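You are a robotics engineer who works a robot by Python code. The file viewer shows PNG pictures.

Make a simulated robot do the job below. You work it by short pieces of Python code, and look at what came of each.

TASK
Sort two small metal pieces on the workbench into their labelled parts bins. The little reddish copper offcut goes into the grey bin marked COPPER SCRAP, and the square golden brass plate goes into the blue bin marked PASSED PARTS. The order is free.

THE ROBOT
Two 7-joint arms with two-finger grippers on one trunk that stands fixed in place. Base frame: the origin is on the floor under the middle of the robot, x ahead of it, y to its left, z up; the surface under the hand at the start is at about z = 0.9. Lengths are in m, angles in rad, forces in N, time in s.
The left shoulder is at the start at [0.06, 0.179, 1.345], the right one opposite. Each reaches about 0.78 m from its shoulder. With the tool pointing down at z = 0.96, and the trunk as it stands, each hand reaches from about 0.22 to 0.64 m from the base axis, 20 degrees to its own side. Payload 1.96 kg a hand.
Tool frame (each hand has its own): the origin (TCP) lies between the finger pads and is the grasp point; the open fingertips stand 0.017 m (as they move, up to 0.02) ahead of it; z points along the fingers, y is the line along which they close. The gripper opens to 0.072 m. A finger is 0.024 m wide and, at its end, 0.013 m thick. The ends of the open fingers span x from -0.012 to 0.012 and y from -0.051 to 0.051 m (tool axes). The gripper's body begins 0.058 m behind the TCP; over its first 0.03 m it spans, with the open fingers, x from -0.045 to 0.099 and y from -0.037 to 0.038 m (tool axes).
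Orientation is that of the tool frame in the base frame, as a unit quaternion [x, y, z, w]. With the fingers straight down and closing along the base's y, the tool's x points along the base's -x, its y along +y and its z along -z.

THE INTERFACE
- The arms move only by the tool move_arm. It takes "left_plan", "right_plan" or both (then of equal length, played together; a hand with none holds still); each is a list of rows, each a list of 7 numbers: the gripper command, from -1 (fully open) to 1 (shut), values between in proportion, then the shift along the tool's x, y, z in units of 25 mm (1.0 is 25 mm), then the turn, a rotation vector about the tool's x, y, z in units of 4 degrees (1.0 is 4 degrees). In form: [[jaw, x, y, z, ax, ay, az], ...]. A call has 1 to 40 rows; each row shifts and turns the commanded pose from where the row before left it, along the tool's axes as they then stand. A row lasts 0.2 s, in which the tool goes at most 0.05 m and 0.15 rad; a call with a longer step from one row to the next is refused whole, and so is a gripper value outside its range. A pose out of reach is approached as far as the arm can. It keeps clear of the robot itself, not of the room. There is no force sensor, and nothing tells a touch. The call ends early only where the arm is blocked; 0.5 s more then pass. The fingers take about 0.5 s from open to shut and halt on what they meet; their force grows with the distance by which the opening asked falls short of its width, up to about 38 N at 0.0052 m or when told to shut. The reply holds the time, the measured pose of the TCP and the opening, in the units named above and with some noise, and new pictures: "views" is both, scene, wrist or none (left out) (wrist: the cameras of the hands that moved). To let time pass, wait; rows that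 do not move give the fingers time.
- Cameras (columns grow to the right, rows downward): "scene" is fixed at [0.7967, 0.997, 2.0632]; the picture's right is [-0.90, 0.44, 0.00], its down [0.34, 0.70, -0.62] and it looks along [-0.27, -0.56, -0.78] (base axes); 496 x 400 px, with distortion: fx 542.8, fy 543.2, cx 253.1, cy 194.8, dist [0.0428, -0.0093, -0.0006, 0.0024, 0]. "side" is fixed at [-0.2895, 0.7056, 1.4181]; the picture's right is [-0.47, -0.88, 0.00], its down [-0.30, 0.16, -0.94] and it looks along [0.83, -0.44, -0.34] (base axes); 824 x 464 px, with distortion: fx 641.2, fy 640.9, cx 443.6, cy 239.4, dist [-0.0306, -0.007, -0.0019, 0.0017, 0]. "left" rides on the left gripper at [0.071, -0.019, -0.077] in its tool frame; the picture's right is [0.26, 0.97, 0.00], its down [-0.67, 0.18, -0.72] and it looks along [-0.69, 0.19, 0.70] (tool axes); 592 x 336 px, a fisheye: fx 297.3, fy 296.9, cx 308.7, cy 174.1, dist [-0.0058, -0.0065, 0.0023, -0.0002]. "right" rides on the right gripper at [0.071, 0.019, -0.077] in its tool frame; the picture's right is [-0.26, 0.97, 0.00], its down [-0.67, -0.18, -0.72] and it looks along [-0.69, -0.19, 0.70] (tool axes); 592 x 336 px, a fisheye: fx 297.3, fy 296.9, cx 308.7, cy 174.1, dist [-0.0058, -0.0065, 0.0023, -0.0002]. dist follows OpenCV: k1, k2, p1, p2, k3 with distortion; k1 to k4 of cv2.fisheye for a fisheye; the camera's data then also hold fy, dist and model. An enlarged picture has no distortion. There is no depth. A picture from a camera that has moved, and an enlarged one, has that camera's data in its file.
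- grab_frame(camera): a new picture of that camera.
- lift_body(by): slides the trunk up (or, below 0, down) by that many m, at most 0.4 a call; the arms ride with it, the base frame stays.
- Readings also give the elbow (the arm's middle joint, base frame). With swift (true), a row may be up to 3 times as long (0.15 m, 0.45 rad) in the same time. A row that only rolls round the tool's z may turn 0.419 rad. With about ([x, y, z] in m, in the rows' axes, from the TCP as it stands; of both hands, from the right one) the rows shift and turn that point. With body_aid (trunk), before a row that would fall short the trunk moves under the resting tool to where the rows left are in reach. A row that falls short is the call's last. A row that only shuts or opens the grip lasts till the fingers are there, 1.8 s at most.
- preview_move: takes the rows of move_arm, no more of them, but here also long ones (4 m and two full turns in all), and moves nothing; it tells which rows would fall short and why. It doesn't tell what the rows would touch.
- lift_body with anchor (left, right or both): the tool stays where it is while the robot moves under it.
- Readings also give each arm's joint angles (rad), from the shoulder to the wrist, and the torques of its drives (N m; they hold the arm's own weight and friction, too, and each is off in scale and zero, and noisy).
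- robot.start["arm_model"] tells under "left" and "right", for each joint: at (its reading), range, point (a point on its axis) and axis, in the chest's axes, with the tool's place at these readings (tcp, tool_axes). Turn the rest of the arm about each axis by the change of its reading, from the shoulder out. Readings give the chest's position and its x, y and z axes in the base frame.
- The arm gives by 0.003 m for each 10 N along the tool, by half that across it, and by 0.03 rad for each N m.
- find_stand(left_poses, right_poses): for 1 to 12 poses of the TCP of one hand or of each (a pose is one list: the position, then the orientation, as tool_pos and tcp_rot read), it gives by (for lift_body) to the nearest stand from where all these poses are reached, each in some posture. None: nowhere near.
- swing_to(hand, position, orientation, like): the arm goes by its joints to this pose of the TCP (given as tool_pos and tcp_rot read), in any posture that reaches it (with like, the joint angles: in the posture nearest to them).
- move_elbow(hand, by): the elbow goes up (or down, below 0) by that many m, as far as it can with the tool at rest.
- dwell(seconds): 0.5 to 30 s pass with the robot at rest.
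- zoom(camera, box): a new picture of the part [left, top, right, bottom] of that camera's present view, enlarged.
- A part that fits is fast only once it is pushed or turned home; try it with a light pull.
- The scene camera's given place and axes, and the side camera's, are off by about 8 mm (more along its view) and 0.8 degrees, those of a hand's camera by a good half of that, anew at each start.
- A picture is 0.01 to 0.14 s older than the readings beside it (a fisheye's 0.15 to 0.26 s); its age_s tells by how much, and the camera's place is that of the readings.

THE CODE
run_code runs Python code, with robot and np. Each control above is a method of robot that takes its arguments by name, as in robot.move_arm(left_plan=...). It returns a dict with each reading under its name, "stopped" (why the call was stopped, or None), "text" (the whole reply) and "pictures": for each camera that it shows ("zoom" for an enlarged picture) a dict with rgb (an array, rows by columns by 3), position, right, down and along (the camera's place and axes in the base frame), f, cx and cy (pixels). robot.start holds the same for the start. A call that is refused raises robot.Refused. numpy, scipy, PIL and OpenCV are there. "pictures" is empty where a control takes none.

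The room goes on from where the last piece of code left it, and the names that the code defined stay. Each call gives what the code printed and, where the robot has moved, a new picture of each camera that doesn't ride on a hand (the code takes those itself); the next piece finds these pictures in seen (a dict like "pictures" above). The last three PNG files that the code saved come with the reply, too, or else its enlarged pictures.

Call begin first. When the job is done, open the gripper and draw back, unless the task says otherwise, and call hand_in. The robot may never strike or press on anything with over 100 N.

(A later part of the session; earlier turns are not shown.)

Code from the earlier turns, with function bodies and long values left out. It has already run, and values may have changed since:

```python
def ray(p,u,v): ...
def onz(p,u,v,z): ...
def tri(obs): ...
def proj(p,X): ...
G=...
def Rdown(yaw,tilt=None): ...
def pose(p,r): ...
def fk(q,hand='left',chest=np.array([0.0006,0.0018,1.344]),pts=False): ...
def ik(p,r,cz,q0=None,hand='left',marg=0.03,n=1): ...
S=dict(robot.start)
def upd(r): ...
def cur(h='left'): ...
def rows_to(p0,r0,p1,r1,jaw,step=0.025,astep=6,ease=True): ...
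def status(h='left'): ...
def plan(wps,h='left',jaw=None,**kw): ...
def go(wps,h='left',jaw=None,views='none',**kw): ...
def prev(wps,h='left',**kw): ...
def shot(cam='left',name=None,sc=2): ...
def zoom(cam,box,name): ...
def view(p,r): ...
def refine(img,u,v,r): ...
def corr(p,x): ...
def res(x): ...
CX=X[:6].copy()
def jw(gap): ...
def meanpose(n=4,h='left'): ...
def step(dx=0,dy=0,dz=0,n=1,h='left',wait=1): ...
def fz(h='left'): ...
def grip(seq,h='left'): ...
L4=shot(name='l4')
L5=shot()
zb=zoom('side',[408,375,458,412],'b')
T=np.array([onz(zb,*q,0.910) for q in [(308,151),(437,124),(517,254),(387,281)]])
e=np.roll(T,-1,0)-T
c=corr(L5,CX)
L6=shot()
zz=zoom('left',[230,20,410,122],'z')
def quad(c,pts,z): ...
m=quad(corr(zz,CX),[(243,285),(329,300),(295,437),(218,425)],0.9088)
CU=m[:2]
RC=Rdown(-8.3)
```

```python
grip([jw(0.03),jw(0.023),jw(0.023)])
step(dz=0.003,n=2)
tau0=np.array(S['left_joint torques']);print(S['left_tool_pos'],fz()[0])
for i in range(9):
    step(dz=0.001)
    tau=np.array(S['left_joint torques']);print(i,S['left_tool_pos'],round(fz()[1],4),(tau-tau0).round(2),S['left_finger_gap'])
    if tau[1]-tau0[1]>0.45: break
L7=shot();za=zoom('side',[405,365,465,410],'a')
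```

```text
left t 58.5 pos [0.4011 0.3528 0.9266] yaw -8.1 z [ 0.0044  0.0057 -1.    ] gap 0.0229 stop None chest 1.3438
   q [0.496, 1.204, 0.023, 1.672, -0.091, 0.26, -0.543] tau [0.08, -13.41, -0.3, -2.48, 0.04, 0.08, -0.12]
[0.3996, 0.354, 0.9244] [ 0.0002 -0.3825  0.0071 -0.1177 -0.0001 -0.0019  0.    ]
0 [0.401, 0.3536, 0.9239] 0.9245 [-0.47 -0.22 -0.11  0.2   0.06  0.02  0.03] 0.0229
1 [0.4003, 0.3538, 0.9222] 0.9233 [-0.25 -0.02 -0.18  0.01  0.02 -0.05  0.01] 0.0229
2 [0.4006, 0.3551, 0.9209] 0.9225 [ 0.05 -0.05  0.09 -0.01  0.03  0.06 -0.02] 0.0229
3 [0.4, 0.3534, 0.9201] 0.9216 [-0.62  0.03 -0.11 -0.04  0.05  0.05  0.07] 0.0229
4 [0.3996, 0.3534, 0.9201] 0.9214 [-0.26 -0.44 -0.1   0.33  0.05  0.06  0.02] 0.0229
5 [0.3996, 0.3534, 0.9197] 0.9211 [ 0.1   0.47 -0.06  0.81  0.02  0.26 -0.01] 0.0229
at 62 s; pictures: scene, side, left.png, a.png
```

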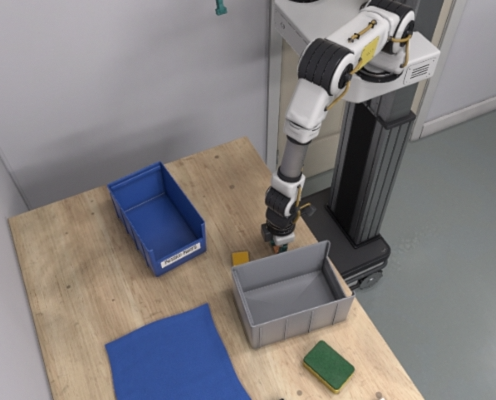

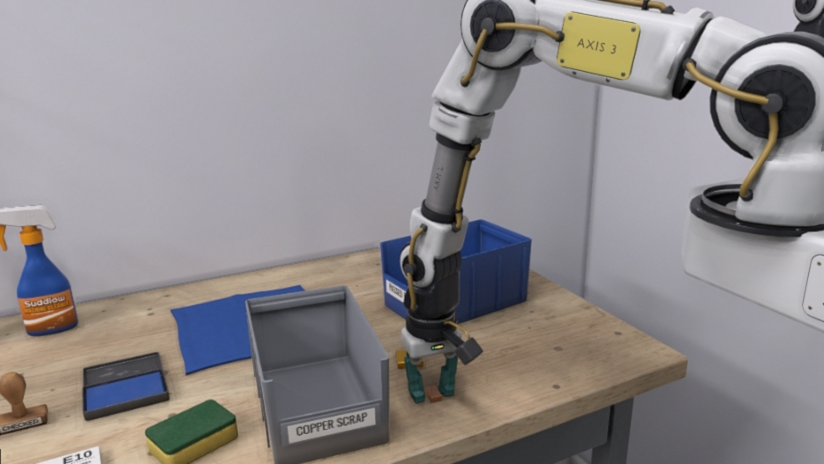

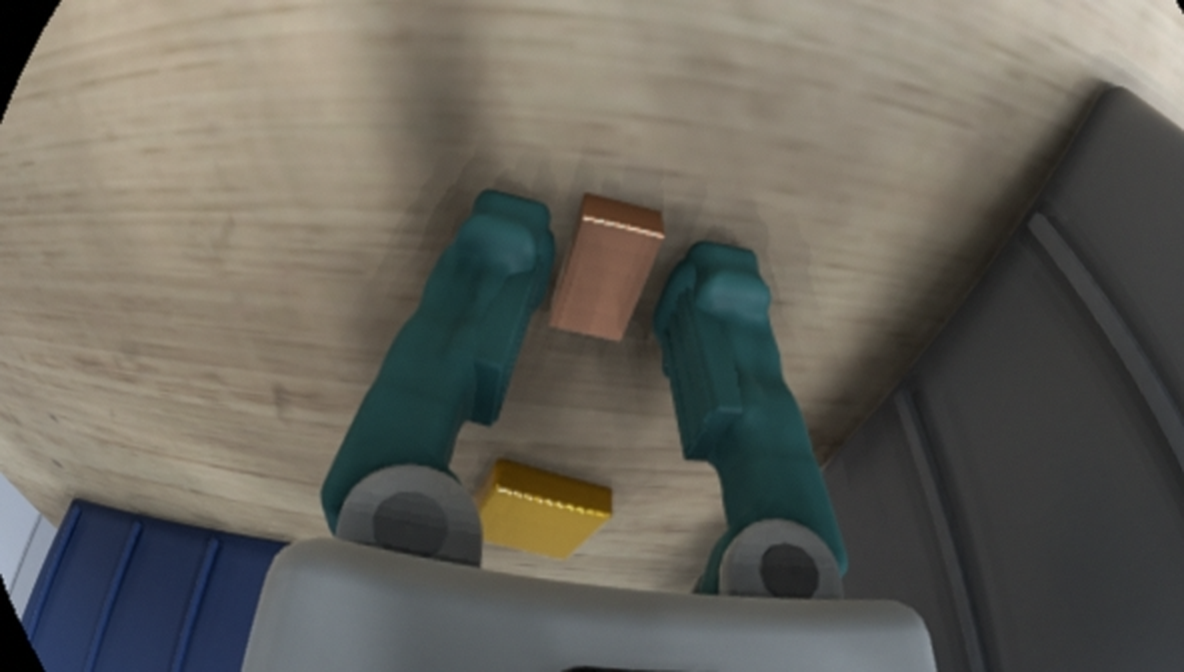

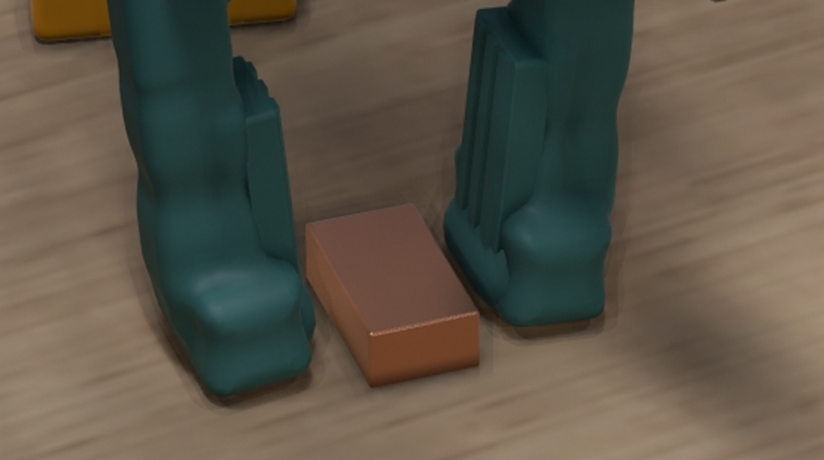

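```python
step(dy=-0.0005,dz=-0.0007)
grip([jw(0.016),jw(0.01),1,1])
step(dz=-0.02,n=5,wait=2);status()
za=zoom('left',[250,80,360,190],'a')
upd(robot.dwell(seconds=4));status()
zb=zoom('left',[250,80,360,190],'b')
zc=zoom('side',[400,350,470,405],'c')
```

```text
left t 64.6 pos [0.3997 0.3532 0.92  ] yaw -8.1 z [ 0.0043  0.0037 -1.    ] gap 0.016 stop None chest 1.3438
   q [0.496, 1.23, 0.023, 1.649, -0.091, 0.26, -0.543] tau [-0.06, -13.53, -0.49, -2.49, 0.05, 0.12, -0.09]
left t 66.1 pos [0.4002 0.3529 0.9388] yaw -8.1 z [ 0.0043  0.0037 -1.    ] gap 0.016 stop None chest 1.3438
   q [0.497, 1.164, 0.024, 1.703, -0.091, 0.272, -0.543] tau [0.14, -13.17, -0.35, -2.84, 0.03, 0.13, -0.1]
left t 70.1 pos [0.4002 0.3529 0.9387] yaw -8.1 z [ 0.0043  0.0037 -1.    ] gap 0.016 stop None chest 1.3438
   q [0.497, 1.164, 0.024, 1.703, -0.091, 0.272, -0.543] tau [0.02, -13.53, -0.39, -2.6, 0.01, 0.12, -0.11]
at 70 s; pictures: scene, side, a.png, b.png, c.png
```

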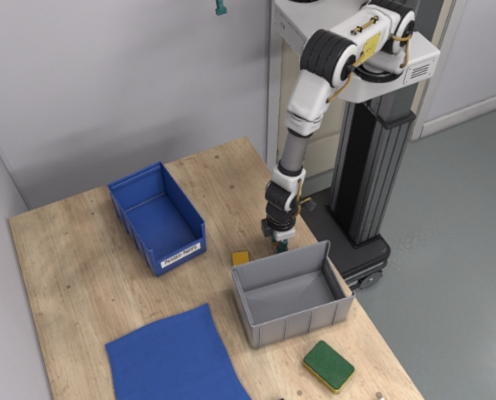

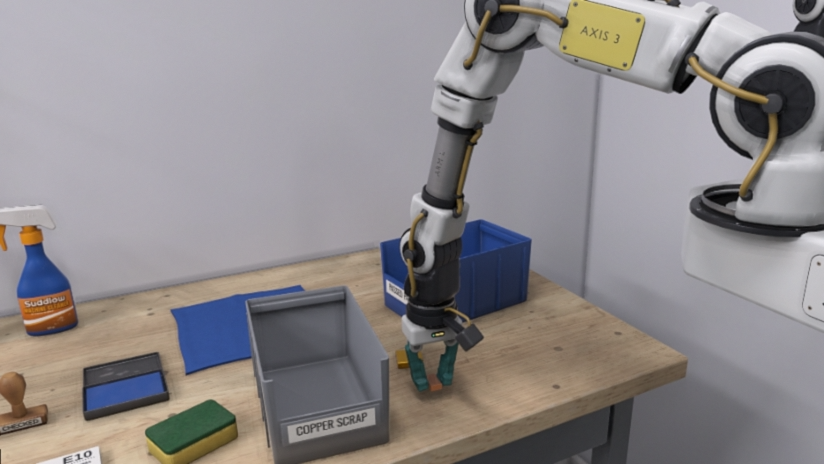

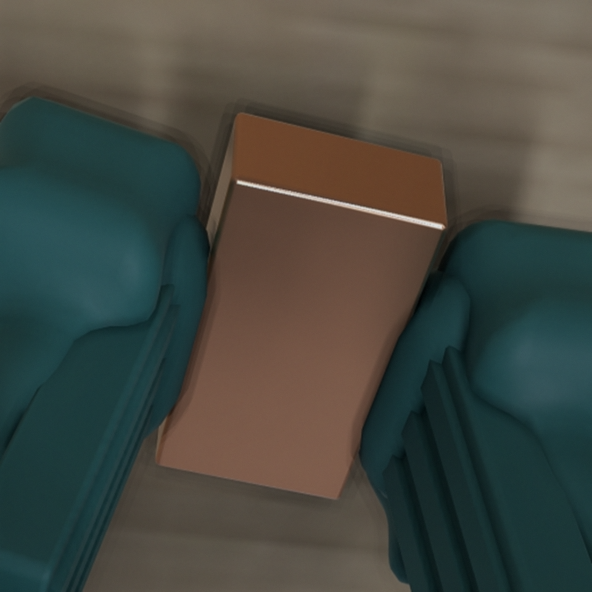

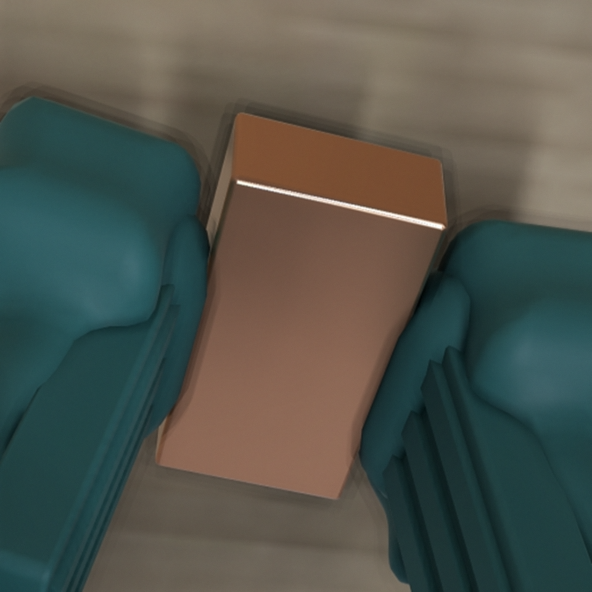

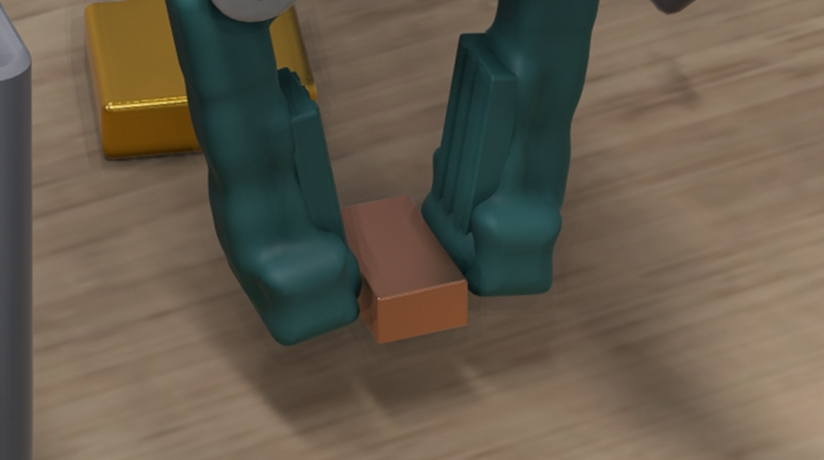

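```python
RG=Rdown(-8)
go([([0.405,0.36,1.065],RG)],step=0.016)
if S['left_finger_gap']>0.012:
    go([([0.448,0.505,1.065],RG)],step=0.014)
L5=shot()
```

```text
left t 72.7 pos [0.4051 0.3608 1.0658] yaw -8.0 z [-0.0003 -0.004  -1.    ] gap 0.016 stop None chest 1.3438
   q [0.543, 0.766, 0.059, 1.892, -0.08, 0.487, -0.569] tau [-0.21, -12.75, -0.38, -3.74, 0.02, 0.05, -0.06]
left t 76.0 pos [0.4488 0.5056 1.0642] yaw -8.3 z [ 0.  0. -1.] gap 0.016 stop None chest 1.3449
   q [0.744, 1.077, 0.07, 1.244, -0.086, 0.822, -0.794] tau [-0.08, -16.15, -0.2, -5.3, 0.03, 0.07, -0.06]
at 76 s; pictures: scene, side, left.png
```

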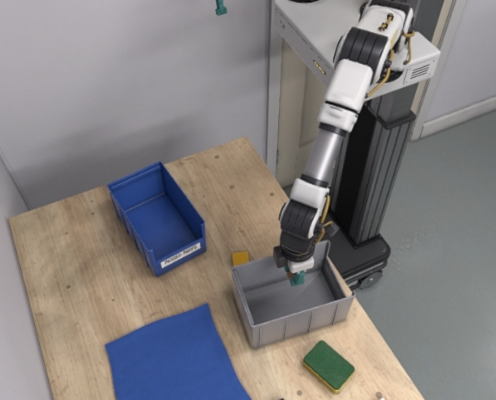

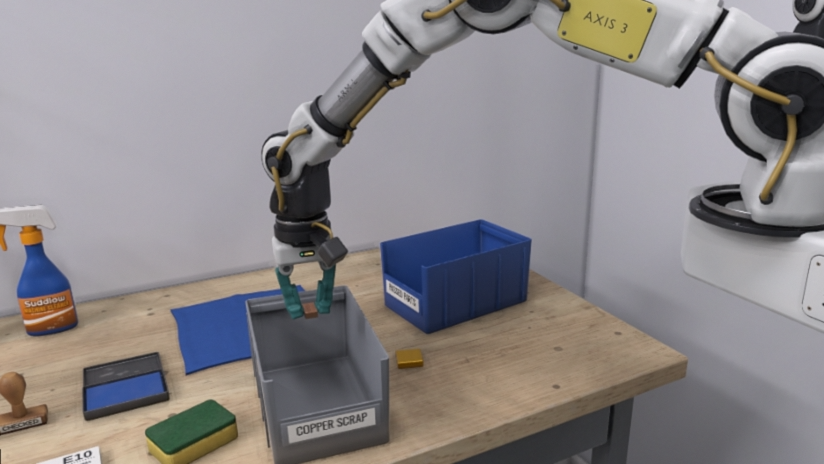

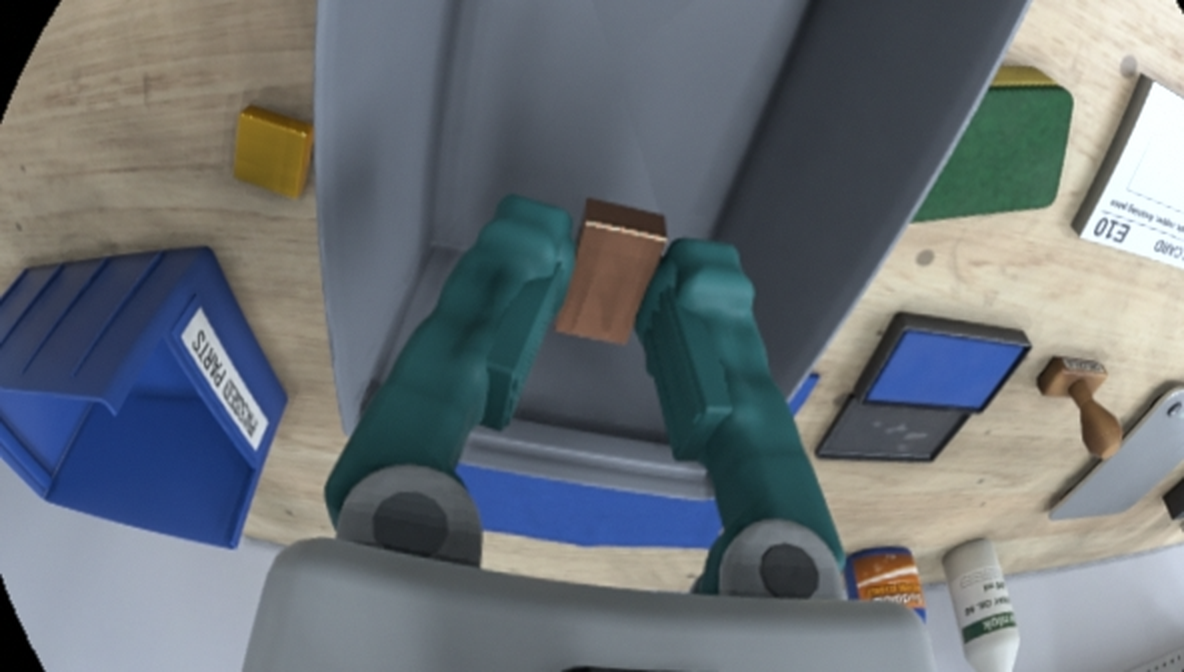

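```python
go([([0.456,0.504,0.99],RG)],step=0.016)
go([([0.456,0.504,0.94],RG)],step=0.012)
L5=shot();za=zoom('side',[220,260,420,464],'a')
```

```text
left t 78.1 pos [0.4565 0.5027 0.9905] yaw -7.7 z [ 0.0004  0.006  -1.    ] gap 0.016 stop None chest 1.3449
   q [0.721, 1.3, 0.059, 1.086, -0.087, 0.752, -0.775] tau [0.58, -16.7, -0.25, -5.15, 0.0, 0.06, -0.16]
left t 80.2 pos [0.4562 0.5056 0.9404] yaw -8.1 z [ 0.0037 -0.0043 -1.    ] gap 0.016 stop None chest 1.3449
   q [0.726, 1.484, 0.065, 0.906, -0.087, 0.752, -0.799] tau [0.19, -16.78, -0.23, -4.96, 0.04, 0.03, -0.09]
at 80 s; pictures: scene, side, left.png, a.png
```

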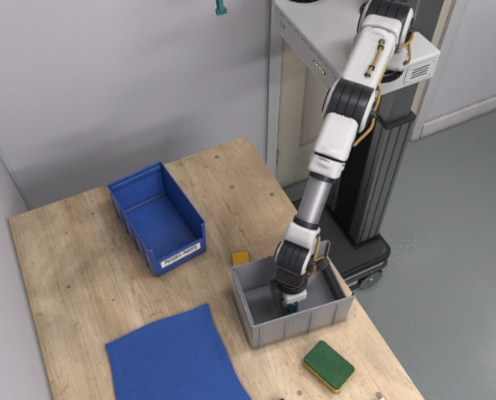

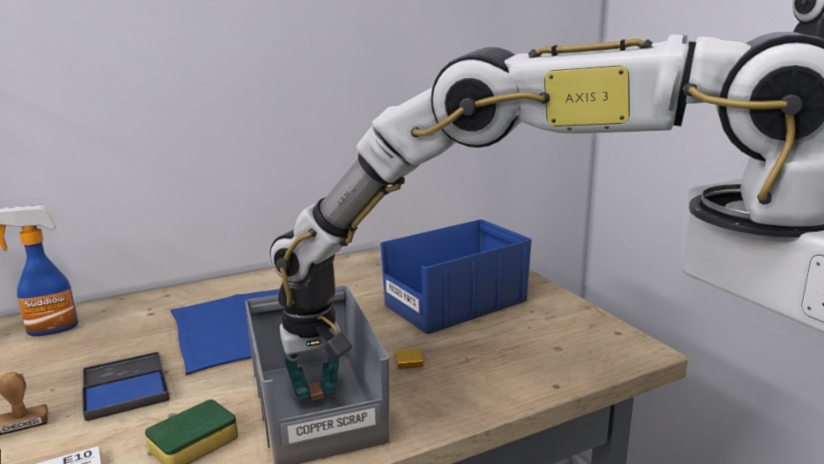

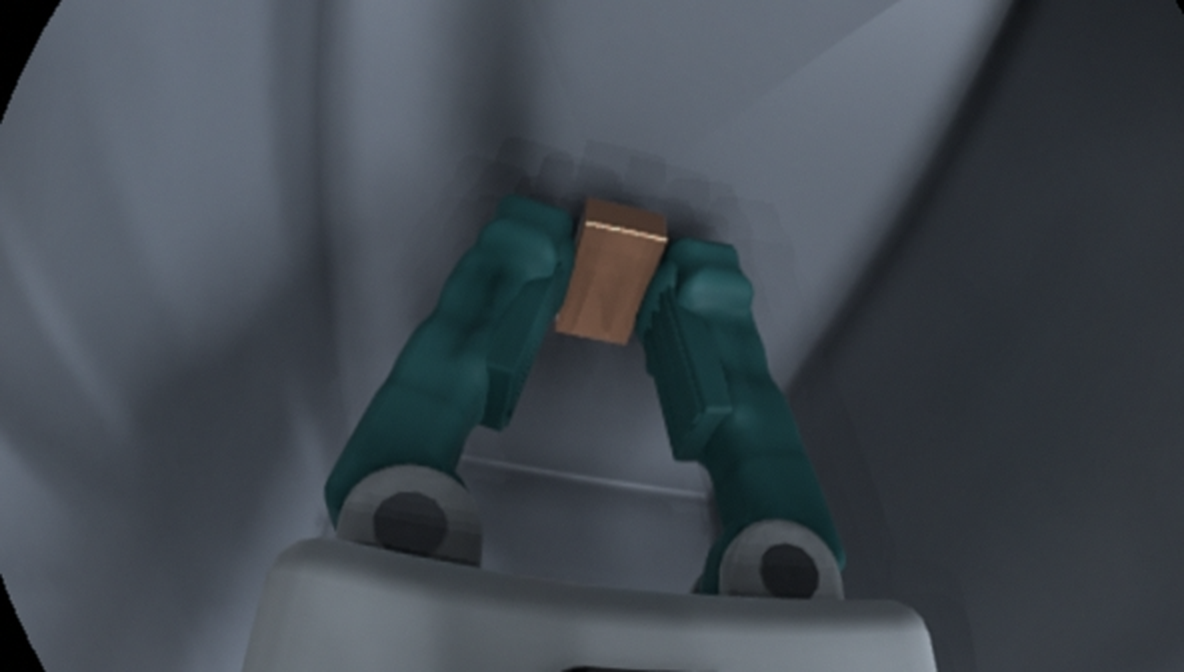

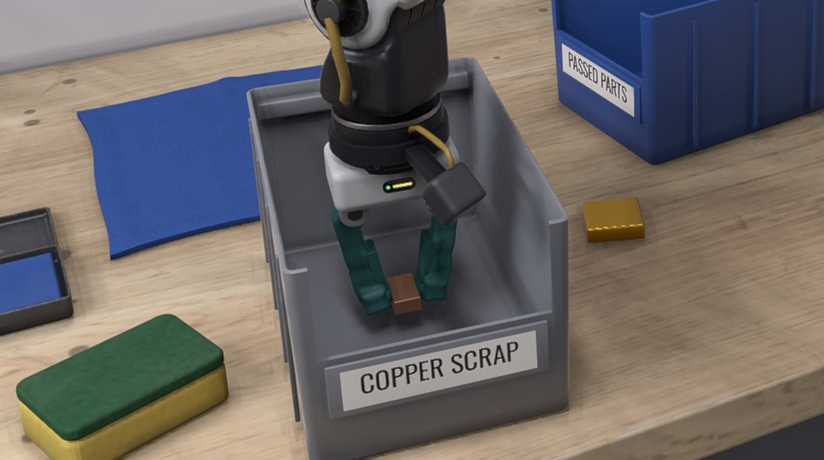

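```python
step(dz=0.006,n=2)
tau0=np.array(S['left_joint torques']);print(S['left_tool_pos'],fz()[0])
for i in range(10):
    step(dz=0.0015)
    tau=np.array(S['left_joint torques']);print(i,S['left_tool_pos'],round(fz()[1],4),(tau-tau0).round(2),S['left_finger_gap'])
    if tau[1]-tau0[1]>0.7: break
L7=shot()
```

```text
[0.4549, 0.5048, 0.9329] [ 0.0001 -0.5121  0.0175 -0.2401  0.0006 -0.0012 -0.    ]
0 [0.4551, 0.5046, 0.9313] 0.9343 [-0.17  0.45 -0.06 -0.34 -0.04 -0.06  0.04] 0.016
1 [0.4539, 0.5059, 0.9298] 0.9337 [-0.5   0.84  0.06 -0.57 -0.01  0.03  0.07] 0.016
at 82 s; pictures: scene, side, left.png
```

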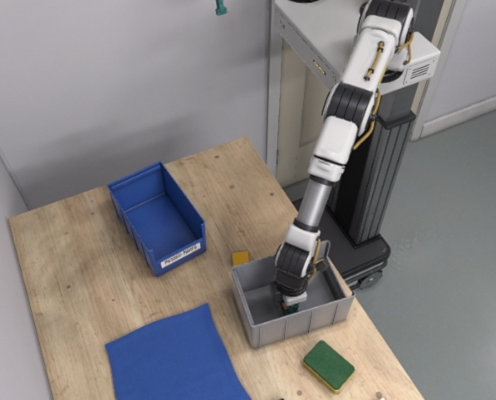

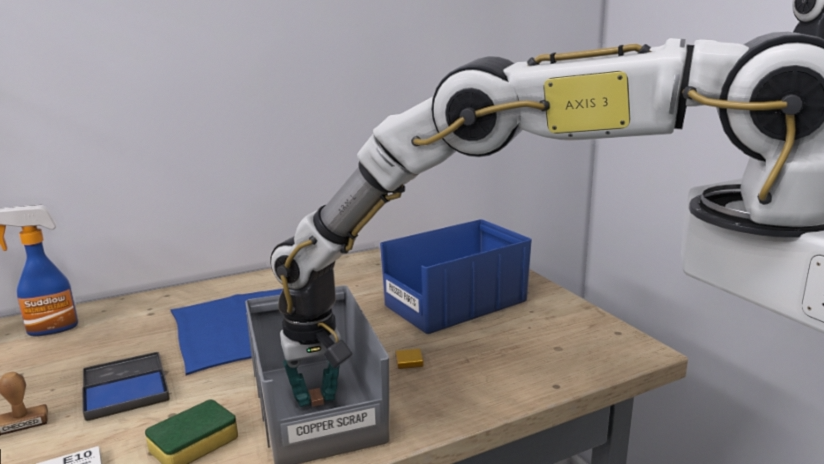

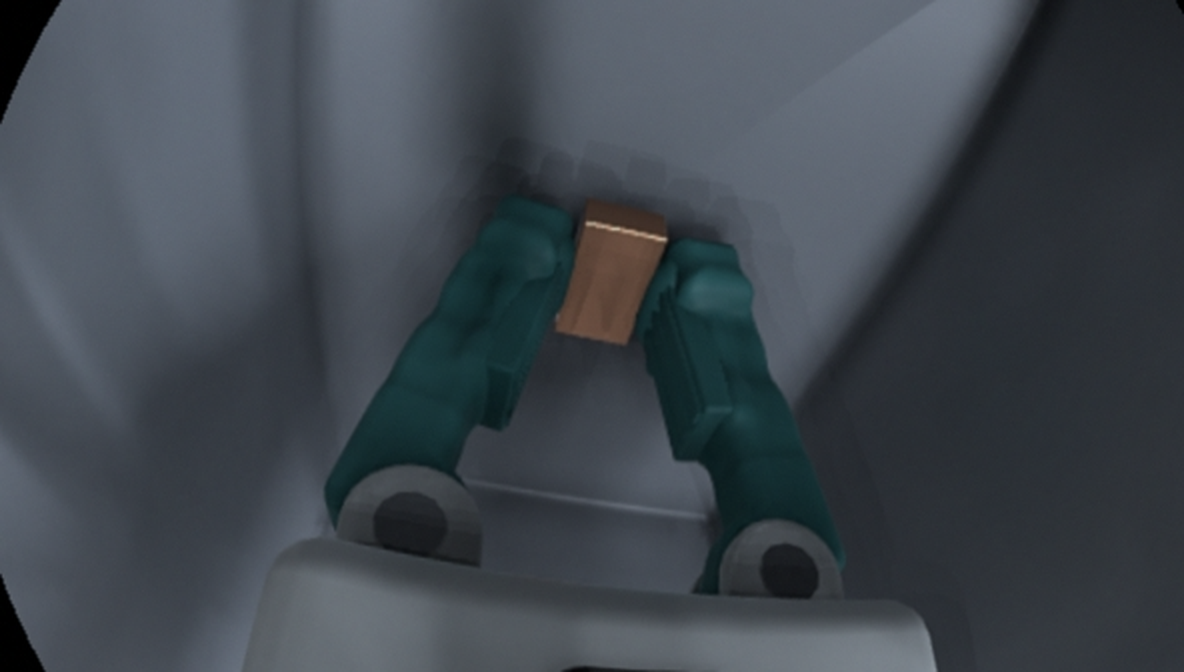

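```python
for i in range(7):
    step(dz=0.0015)
    tau=np.array(S['left_joint torques']);print(i,S['left_tool_pos'],round(fz()[1],4),(tau-tau0).round(2),S['left_finger_gap'])
    if tau[1]-tau0[1]>1.6 or (tau[1]-tau0[1]>0.9 and tau[3]-tau0[3]>0.4): break
L7=shot()
```

```text
0 [0.4555, 0.5055, 0.9287] 0.9315 [ 0.27  0.71  0.17 -0.35 -0.01 -0.02 -0.01] 0.016
1 [0.4537, 0.5052, 0.9282] 0.9315 [ 0.15  0.88  0.11 -0.49  0.    0.03  0.01] 0.016
2 [0.454, 0.5048, 0.9252] 0.9288 [-0.06  0.03  0.03 -0.07  0.   -0.02  0.02] 0.016
3 [0.4556, 0.5041, 0.9235] 0.9271 [-0.15  0.23 -0.06 -0.04  0.   -0.08  0.05] 0.016
4 [0.4554, 0.5053, 0.9236] 0.927 [ 0.04  1.24  0.01 -0.27  0.01  0.11  0.  ] 0.016
5 [0.4557, 0.5054, 0.9235] 0.9246 [ 0.64  2.2   0.01  0.81  0.01 -0.31 -0.02] 0.016
at 86 s; pictures: scene, side, left.png
```

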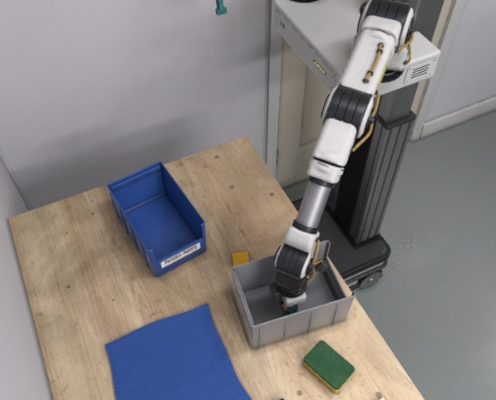

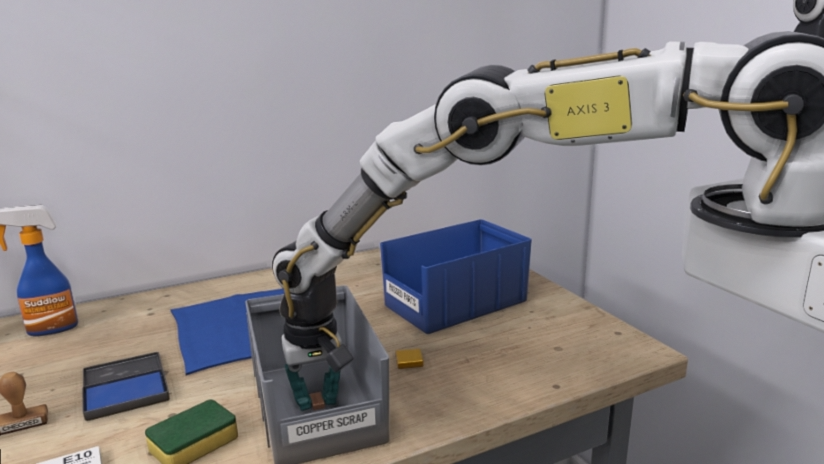

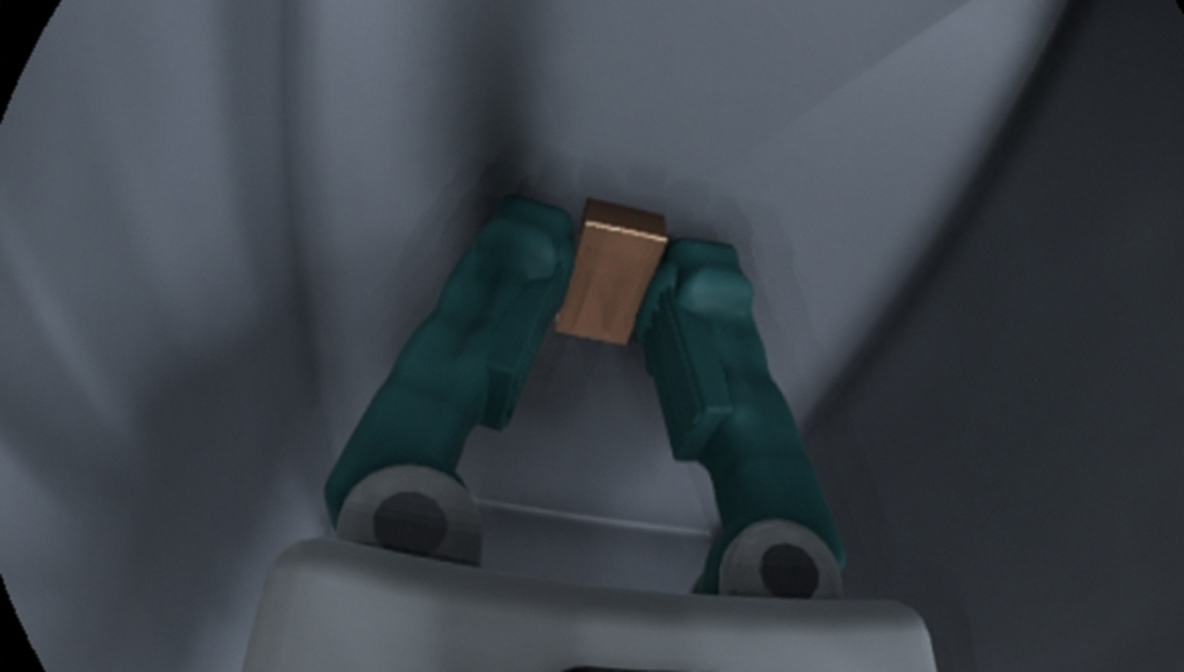

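```python
step(dz=-0.002)
grip([jw(0.014),jw(0.022),jw(0.03),jw(0.04),jw(0.04)])
go([([0.455,0.505,0.99],RG)],step=0.015)
L7=shot()
go([([0.45,0.505,1.075],RG)],step=0.02)
za=zoom('side',[220,260,420,464],'a')
```

```text
left t 89.0 pos [0.4556 0.5051 0.9239] yaw -8.1 z [-0.0001 -0.002  -1.    ] gap 0.0395 stop None chest 1.3453
   q [0.721, 1.546, 0.063, 0.836, -0.089, 0.763, -0.799] tau [0.26, -15.56, -0.39, -4.89, 0.01, 0.12, -0.11]
left t 91.0 pos [0.4538 0.5058 0.9901] yaw -8.1 z [-0.0023 -0.0038 -1.    ] gap 0.0399 stop None chest 1.3453
   q [0.731, 1.309, 0.065, 1.066, -0.086, 0.77, -0.796] tau [-0.14, -16.26, -0.13, -5.02, 0.05, 0.2, -0.08]
left t 93.0 pos [0.4515 0.505  1.075 ] yaw -7.7 z [ 0.0019 -0.0021 -1.    ] gap 0.0399 stop None chest 1.3453
   q [0.742, 1.056, 0.07, 1.248, -0.077, 0.841, -0.789] tau [-0.16, -15.73, -0.05, -5.34, 0.01, 0.2, -0.08]
at 93 s; pictures: scene, side, left.png, a.png
```

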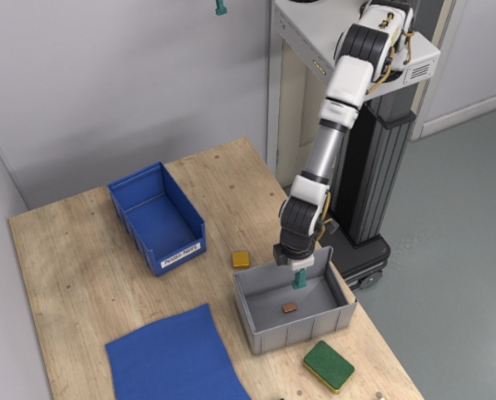

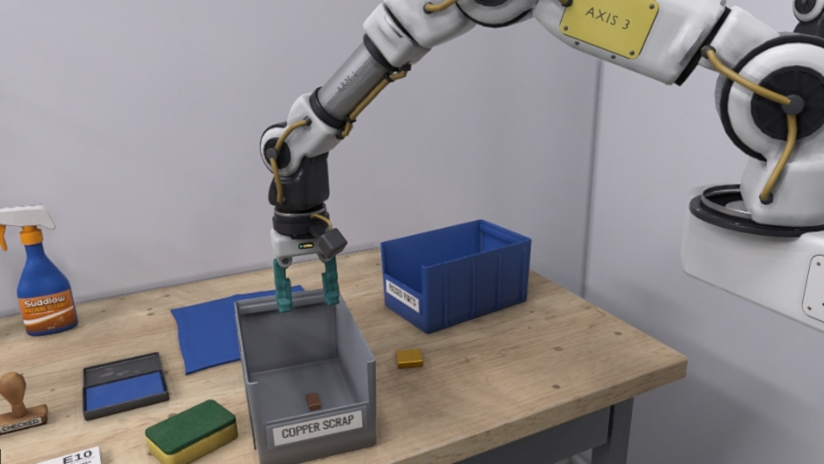

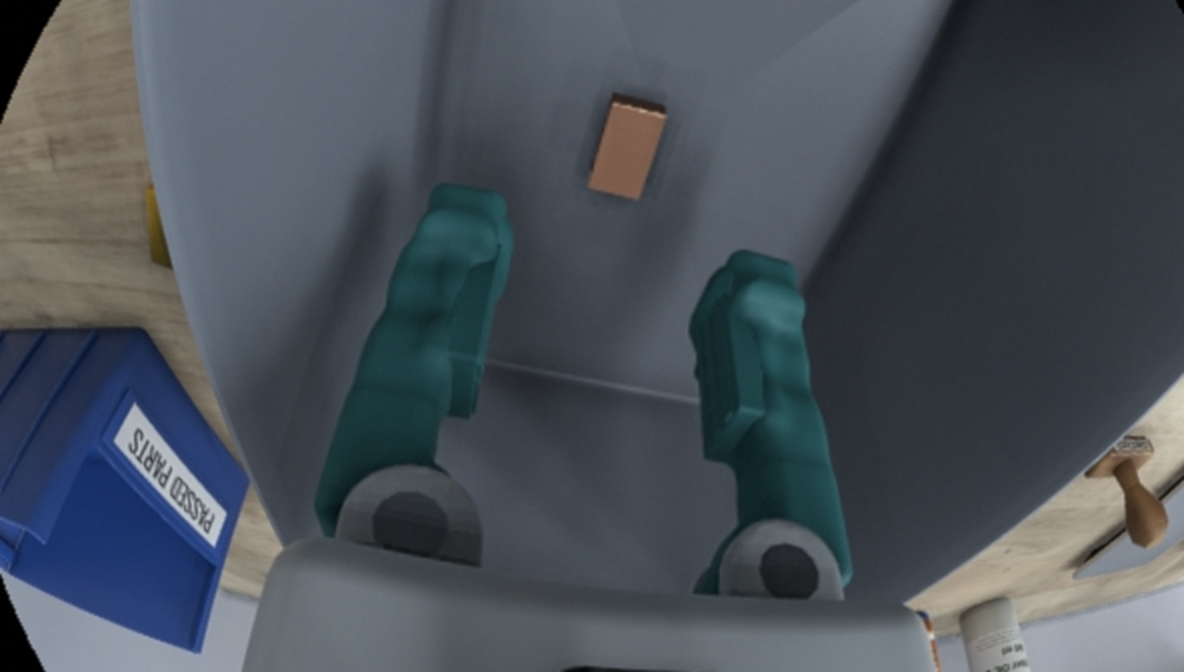

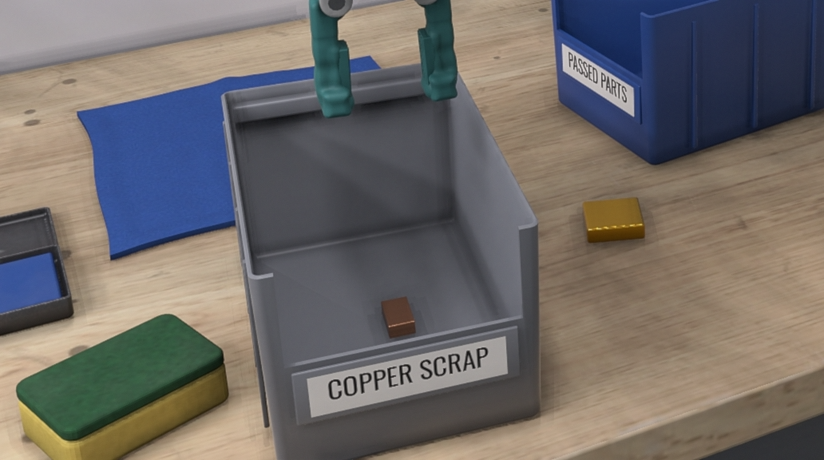

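```python
a2=zoom('scene',[90,120,380,360],'a');b2=zoom('side',[220,200,560,464],'b')
print('copper at L7',onz(corr(L7,CX),314,75,0.912))
c=corr(L7,CX)
for nm,q in (('rimR',(133,10)),('rimR',(165,260)),('rimR',(240,480)),('rimL',(1180,378)),('rimL',(1000,550))): print(nm,onz(c,q[0]/2,q[1]/2,1.023))
L8=shot()
```

```text
copper at L7 [0.4572 0.5109 0.912 ]
rimR [0.3878 0.4513 1.023 ]
rimR [0.4209 0.4451 1.023 ]
rimR [0.4759 0.4359 1.023 ]
rimL [0.4237 0.6128 1.023 ]
rimL [0.4887 0.6096 1.023 ]
at 93 s; pictures: a.png, b.png, left.png
```

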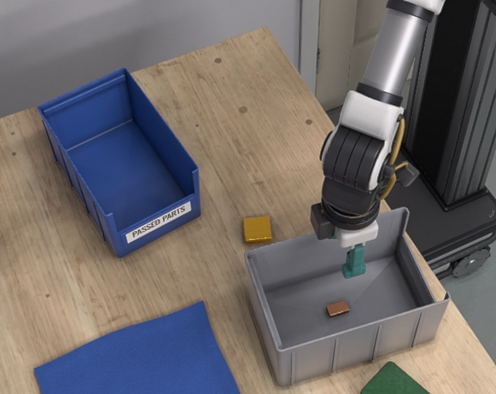

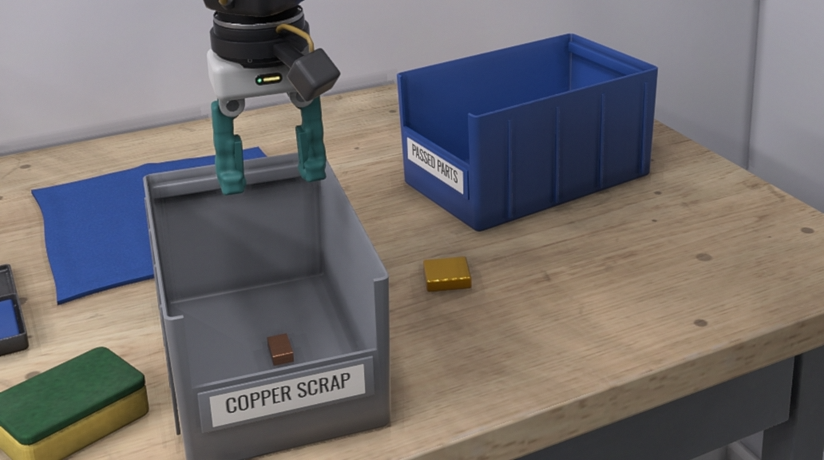

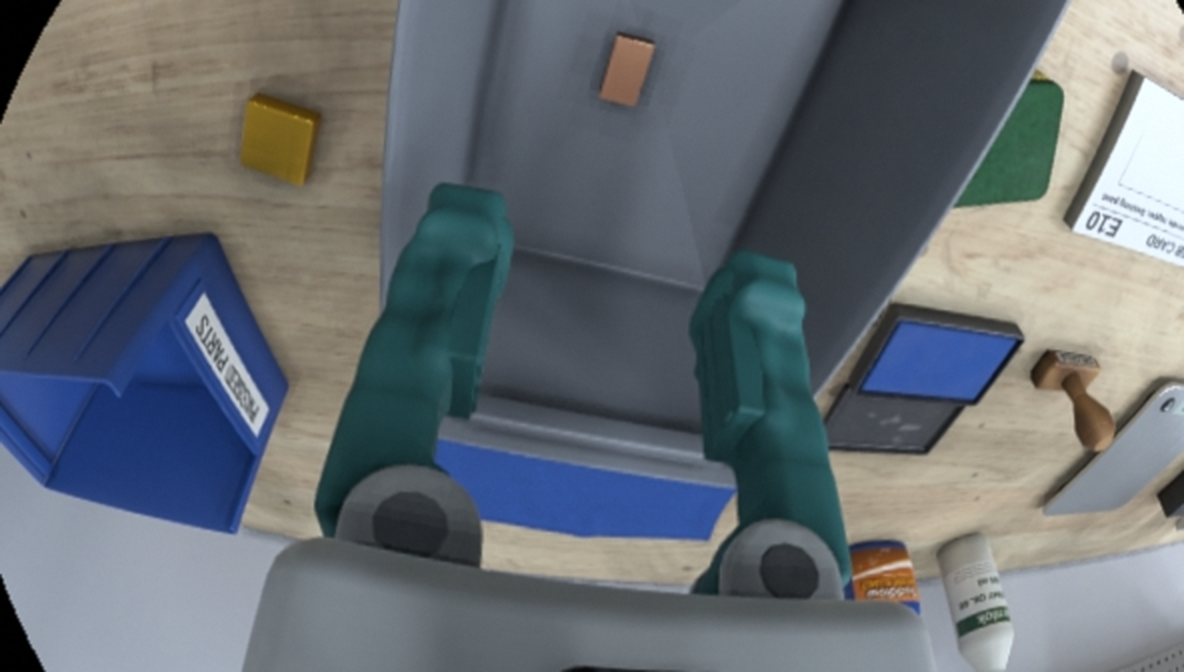

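```python
G2={'g_front_r':[(a2,407,208),(b2,383,279)],'g_front_l':[(a2,449,294),(b2,174,317)],'g_back_l':[(a2,279,349),(b2,145,177)]}
for k,o in G2.items(): print(k,tri(o)[0]-tri(G[k])[0])
print('front near top',onz(corr(L8,CX),115/2,392/2,1.024),'bot',onz(corr(L8,CX),214/2,235/2,0.9),'far bot',onz(corr(L8,CX),288/2,385/2,0.9),'far top',onz(corr(L8,CX),235/2,531/2,1.024))
print('back near top',onz(corr(L4,CX),141/2,482/2,1.024),'bot',onz(corr(L4,CX),217/2,347/2,0.9),'far top',onz(corr(L4,CX),250/2,582/2,1.024))
print('back near top',onz(corr(L6,CX),89/2,622/2,1.024),'bot',onz(corr(L6,CX),160/2,461/2,0.9))
qb=np.array([0,1.45,0,0.68,0,0.81,-1.45])
for tl in (6,8,10,12):
    x=0.636+0.098*np.tan(np.radians(tl))
    for cz in (1.29,1.27,1.25,1.22,1.19):
        e,q=ik(np.array([x,0.179,0.93]),Rdown(-84,[0,-tl,0]),cz,qb,marg=0.01);print(tl,round(x,3),cz,round(e,4),q.round(2))
```

```text
g_front_r [ 0.0024  0.0155 -0.0012]
g_front_l [0.0025 0.0161 0.0009]
g_back_l [0.0025 0.0148 0.0001]
front near top [0.5729 0.2754 1.024 ] bot [0.5698 0.2726 0.9   ] far bot [0.7064 0.2901 0.9   ] far top [0.7075 0.294  1.024 ]
back near top [0.588  0.0518 1.024 ] bot [0.5933 0.0526 0.9   ] far top [0.7333 0.0706 1.024 ]
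back near top [0.5838 0.0576 1.024 ] bot [0.5962 0.0505 0.9   ]
6 0.646 1.29 0.0064 [-0.    1.65  0.    0.41 -0.    0.95 -1.47]
6 0.646 1.27 0.0043 [-0.    1.57  0.    0.5  -0.    0.95 -1.47]
6 0.646 1.25 0.0032 [-0.    1.49  0.    0.58 -0.    0.95 -1.47]
6 0.646 1.22 0.0033 [-0.    1.38  0.    0.69 -0.    0.95 -1.47]
6 0.646 1.19 0.005 [-0.    1.28  0.    0.78 -0.    0.95 -1.47]
8 0.65 1.29 0.0034 [-0.    1.68  0.    0.36 -0.    0.95 -1.47]
8 0.65 1.27 0.0009 [-0.    1.6   0.    0.45 -0.    0.95 -1.47]
8 0.65 1.25 0.0 [ 0.    1.51  0.    0.55 -0.    0.94 -1.47]
8 0.65 1.22 0.0 [ 0.    1.4   0.    0.67 -0.    0.94 -1.46]
8 0.65 1.19 0.0007 [-0.    1.3   0.    0.75 -0.    0.95 -1.47]
10 0.653 1.29 0.0009 [ 0.    1.71  0.    0.3  -0.    0.95 -1.46]
10 0.653 1.27 0.0 [-0.    1.58  0.    0.49 -0.    0.9  -1.47]
10 0.653 1.25 0.0 [ 0.    1.48  0.    0.61 -0.    0.88 -1.46]
10 0.653 1.22 0.0 [ 0.    1.38  0.    0.71 -0.    0.88 -1.46]
10 0.653 1.19 0.0 [ 0.    1.29  0.    0.77 -0.    0.9  -1.46]
12 0.657 1.29 0.0 [ 0.    1.67  0.01  0.38 -0.01  0.88 -1.46]
12 0.657 1.27 0.0 [ 0.    1.55  0.    0.55 -0.    0.83 -1.47]
12 0.657 1.25 0.0 [ 0.    1.46  0.    0.65 -0.    0.82 -1.46]
12 0.657 1.22 0.0 [ 0.    1.36  0.    0.75 -0.    0.83 -1.46]
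12 0.657 1.19 0.0 [ 0.    1.27  0.    0.81 -0.    0.85 -1.46]
at 93 s; pictures: none, as the robot has not moved
```

```python
BR=np.array([0.501,0.340]);RB=Rdown(-18.5)
go([([0.495,0.342,1.075],RB),([0.495,0.342,0.975],RB)],jaw=jw(0.062),step=0.022); upd(robot.dwell(seconds=0.5))
L9=shot(); zz=zoom('left',[230,20,410,142],'z')
```

```text
left t 97.2 pos [0.4934 0.3394 0.9746] yaw -18.4 z [-0.0007  0.0082 -1.    ] gap 0.0619 stop None chest 1.3454
   q [0.407, 1.203, 0.072, 1.381, -0.14, 0.56, -0.585] tau [0.67, -15.4, -0.21, -3.91, 0.01, 0.04, -0.15]
at 98 s; pictures: scene, side, left.png, z.png
```

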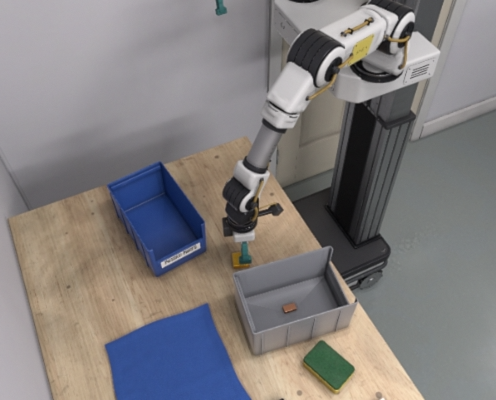

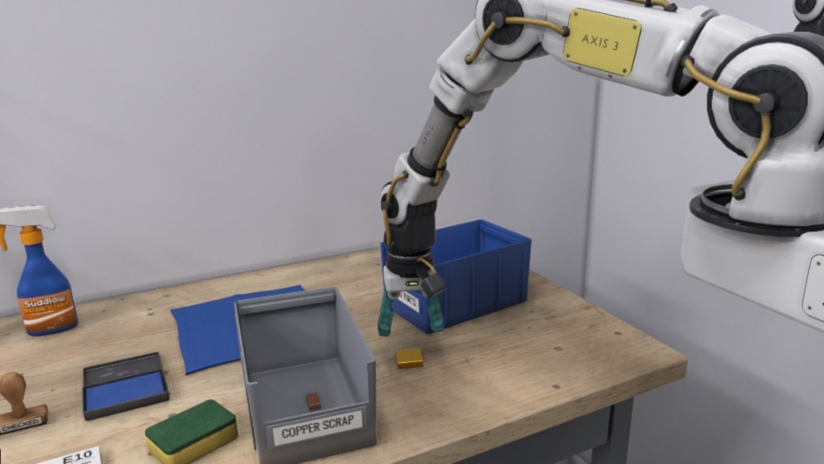

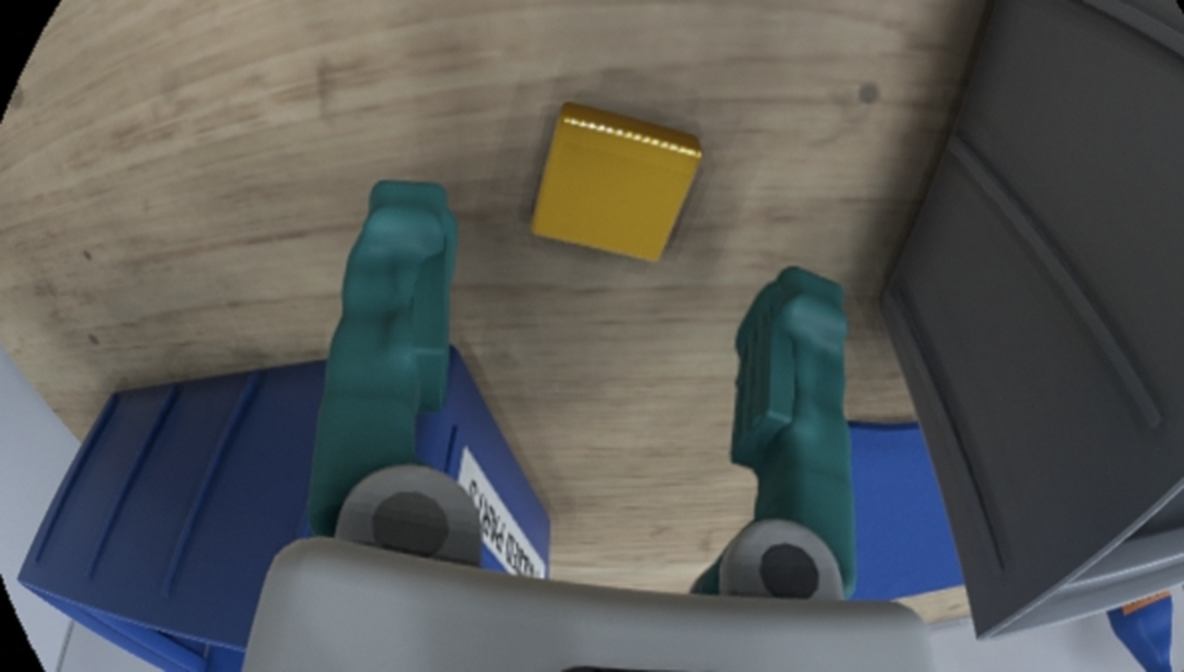

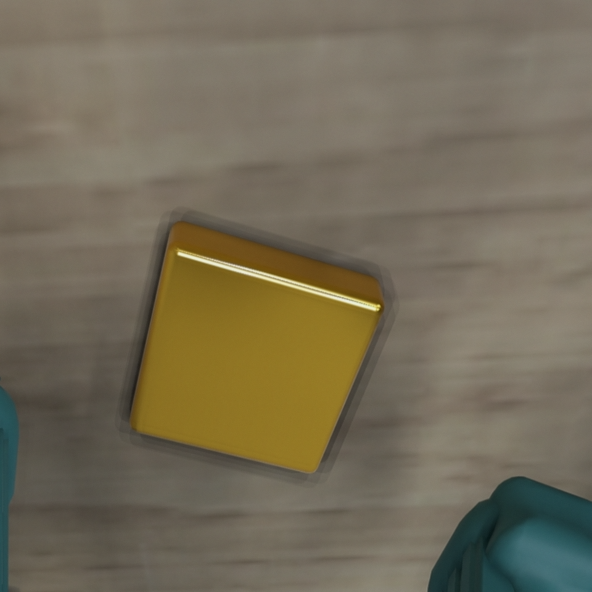

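```python
m=quad(corr(zz,CX),[(171,248),(385,309),(315,474),(130,430)],0.9115)
BR=m[:2];RB=Rdown(-18.7)
go([([*BR,0.945],RB)],step=0.012)
go([([*BR,0.926],RB)],step=0.008)
print(S['left_tool_pos'])
L10=shot();za=zoom('side',[360,305,460,380],'a')
```

```text
[0.5033 0.3407 0.9115] [0.0396 0.0386 0.0397 0.0387] [  70.3801  -19.5723 -109.5606  160.2952]
left t 99.2 pos [0.5029 0.3433 0.9436] yaw -18.9 z [ 0.0016 -0.0023 -1.    ] gap 0.0619 stop None chest 1.3454
   q [0.414, 1.328, 0.084, 1.237, -0.14, 0.579, -0.607] tau [0.03, -15.27, -0.04, -4.41, 0.01, 0.03, -0.1]
left t 100.7 pos [0.5049 0.3387 0.9268] yaw -18.9 z [ 0.0016 -0.0023 -1.    ] gap 0.0619 stop None chest 1.3454
   q [0.401, 1.389, 0.082, 1.182, -0.14, 0.574, -0.6] tau [0.03, -15.63, -0.07, -4.1, 0.03, 0.04, -0.09]
[0.5049, 0.3387, 0.9268]
at 101 s; pictures: scene, side, left.png, a.png
```

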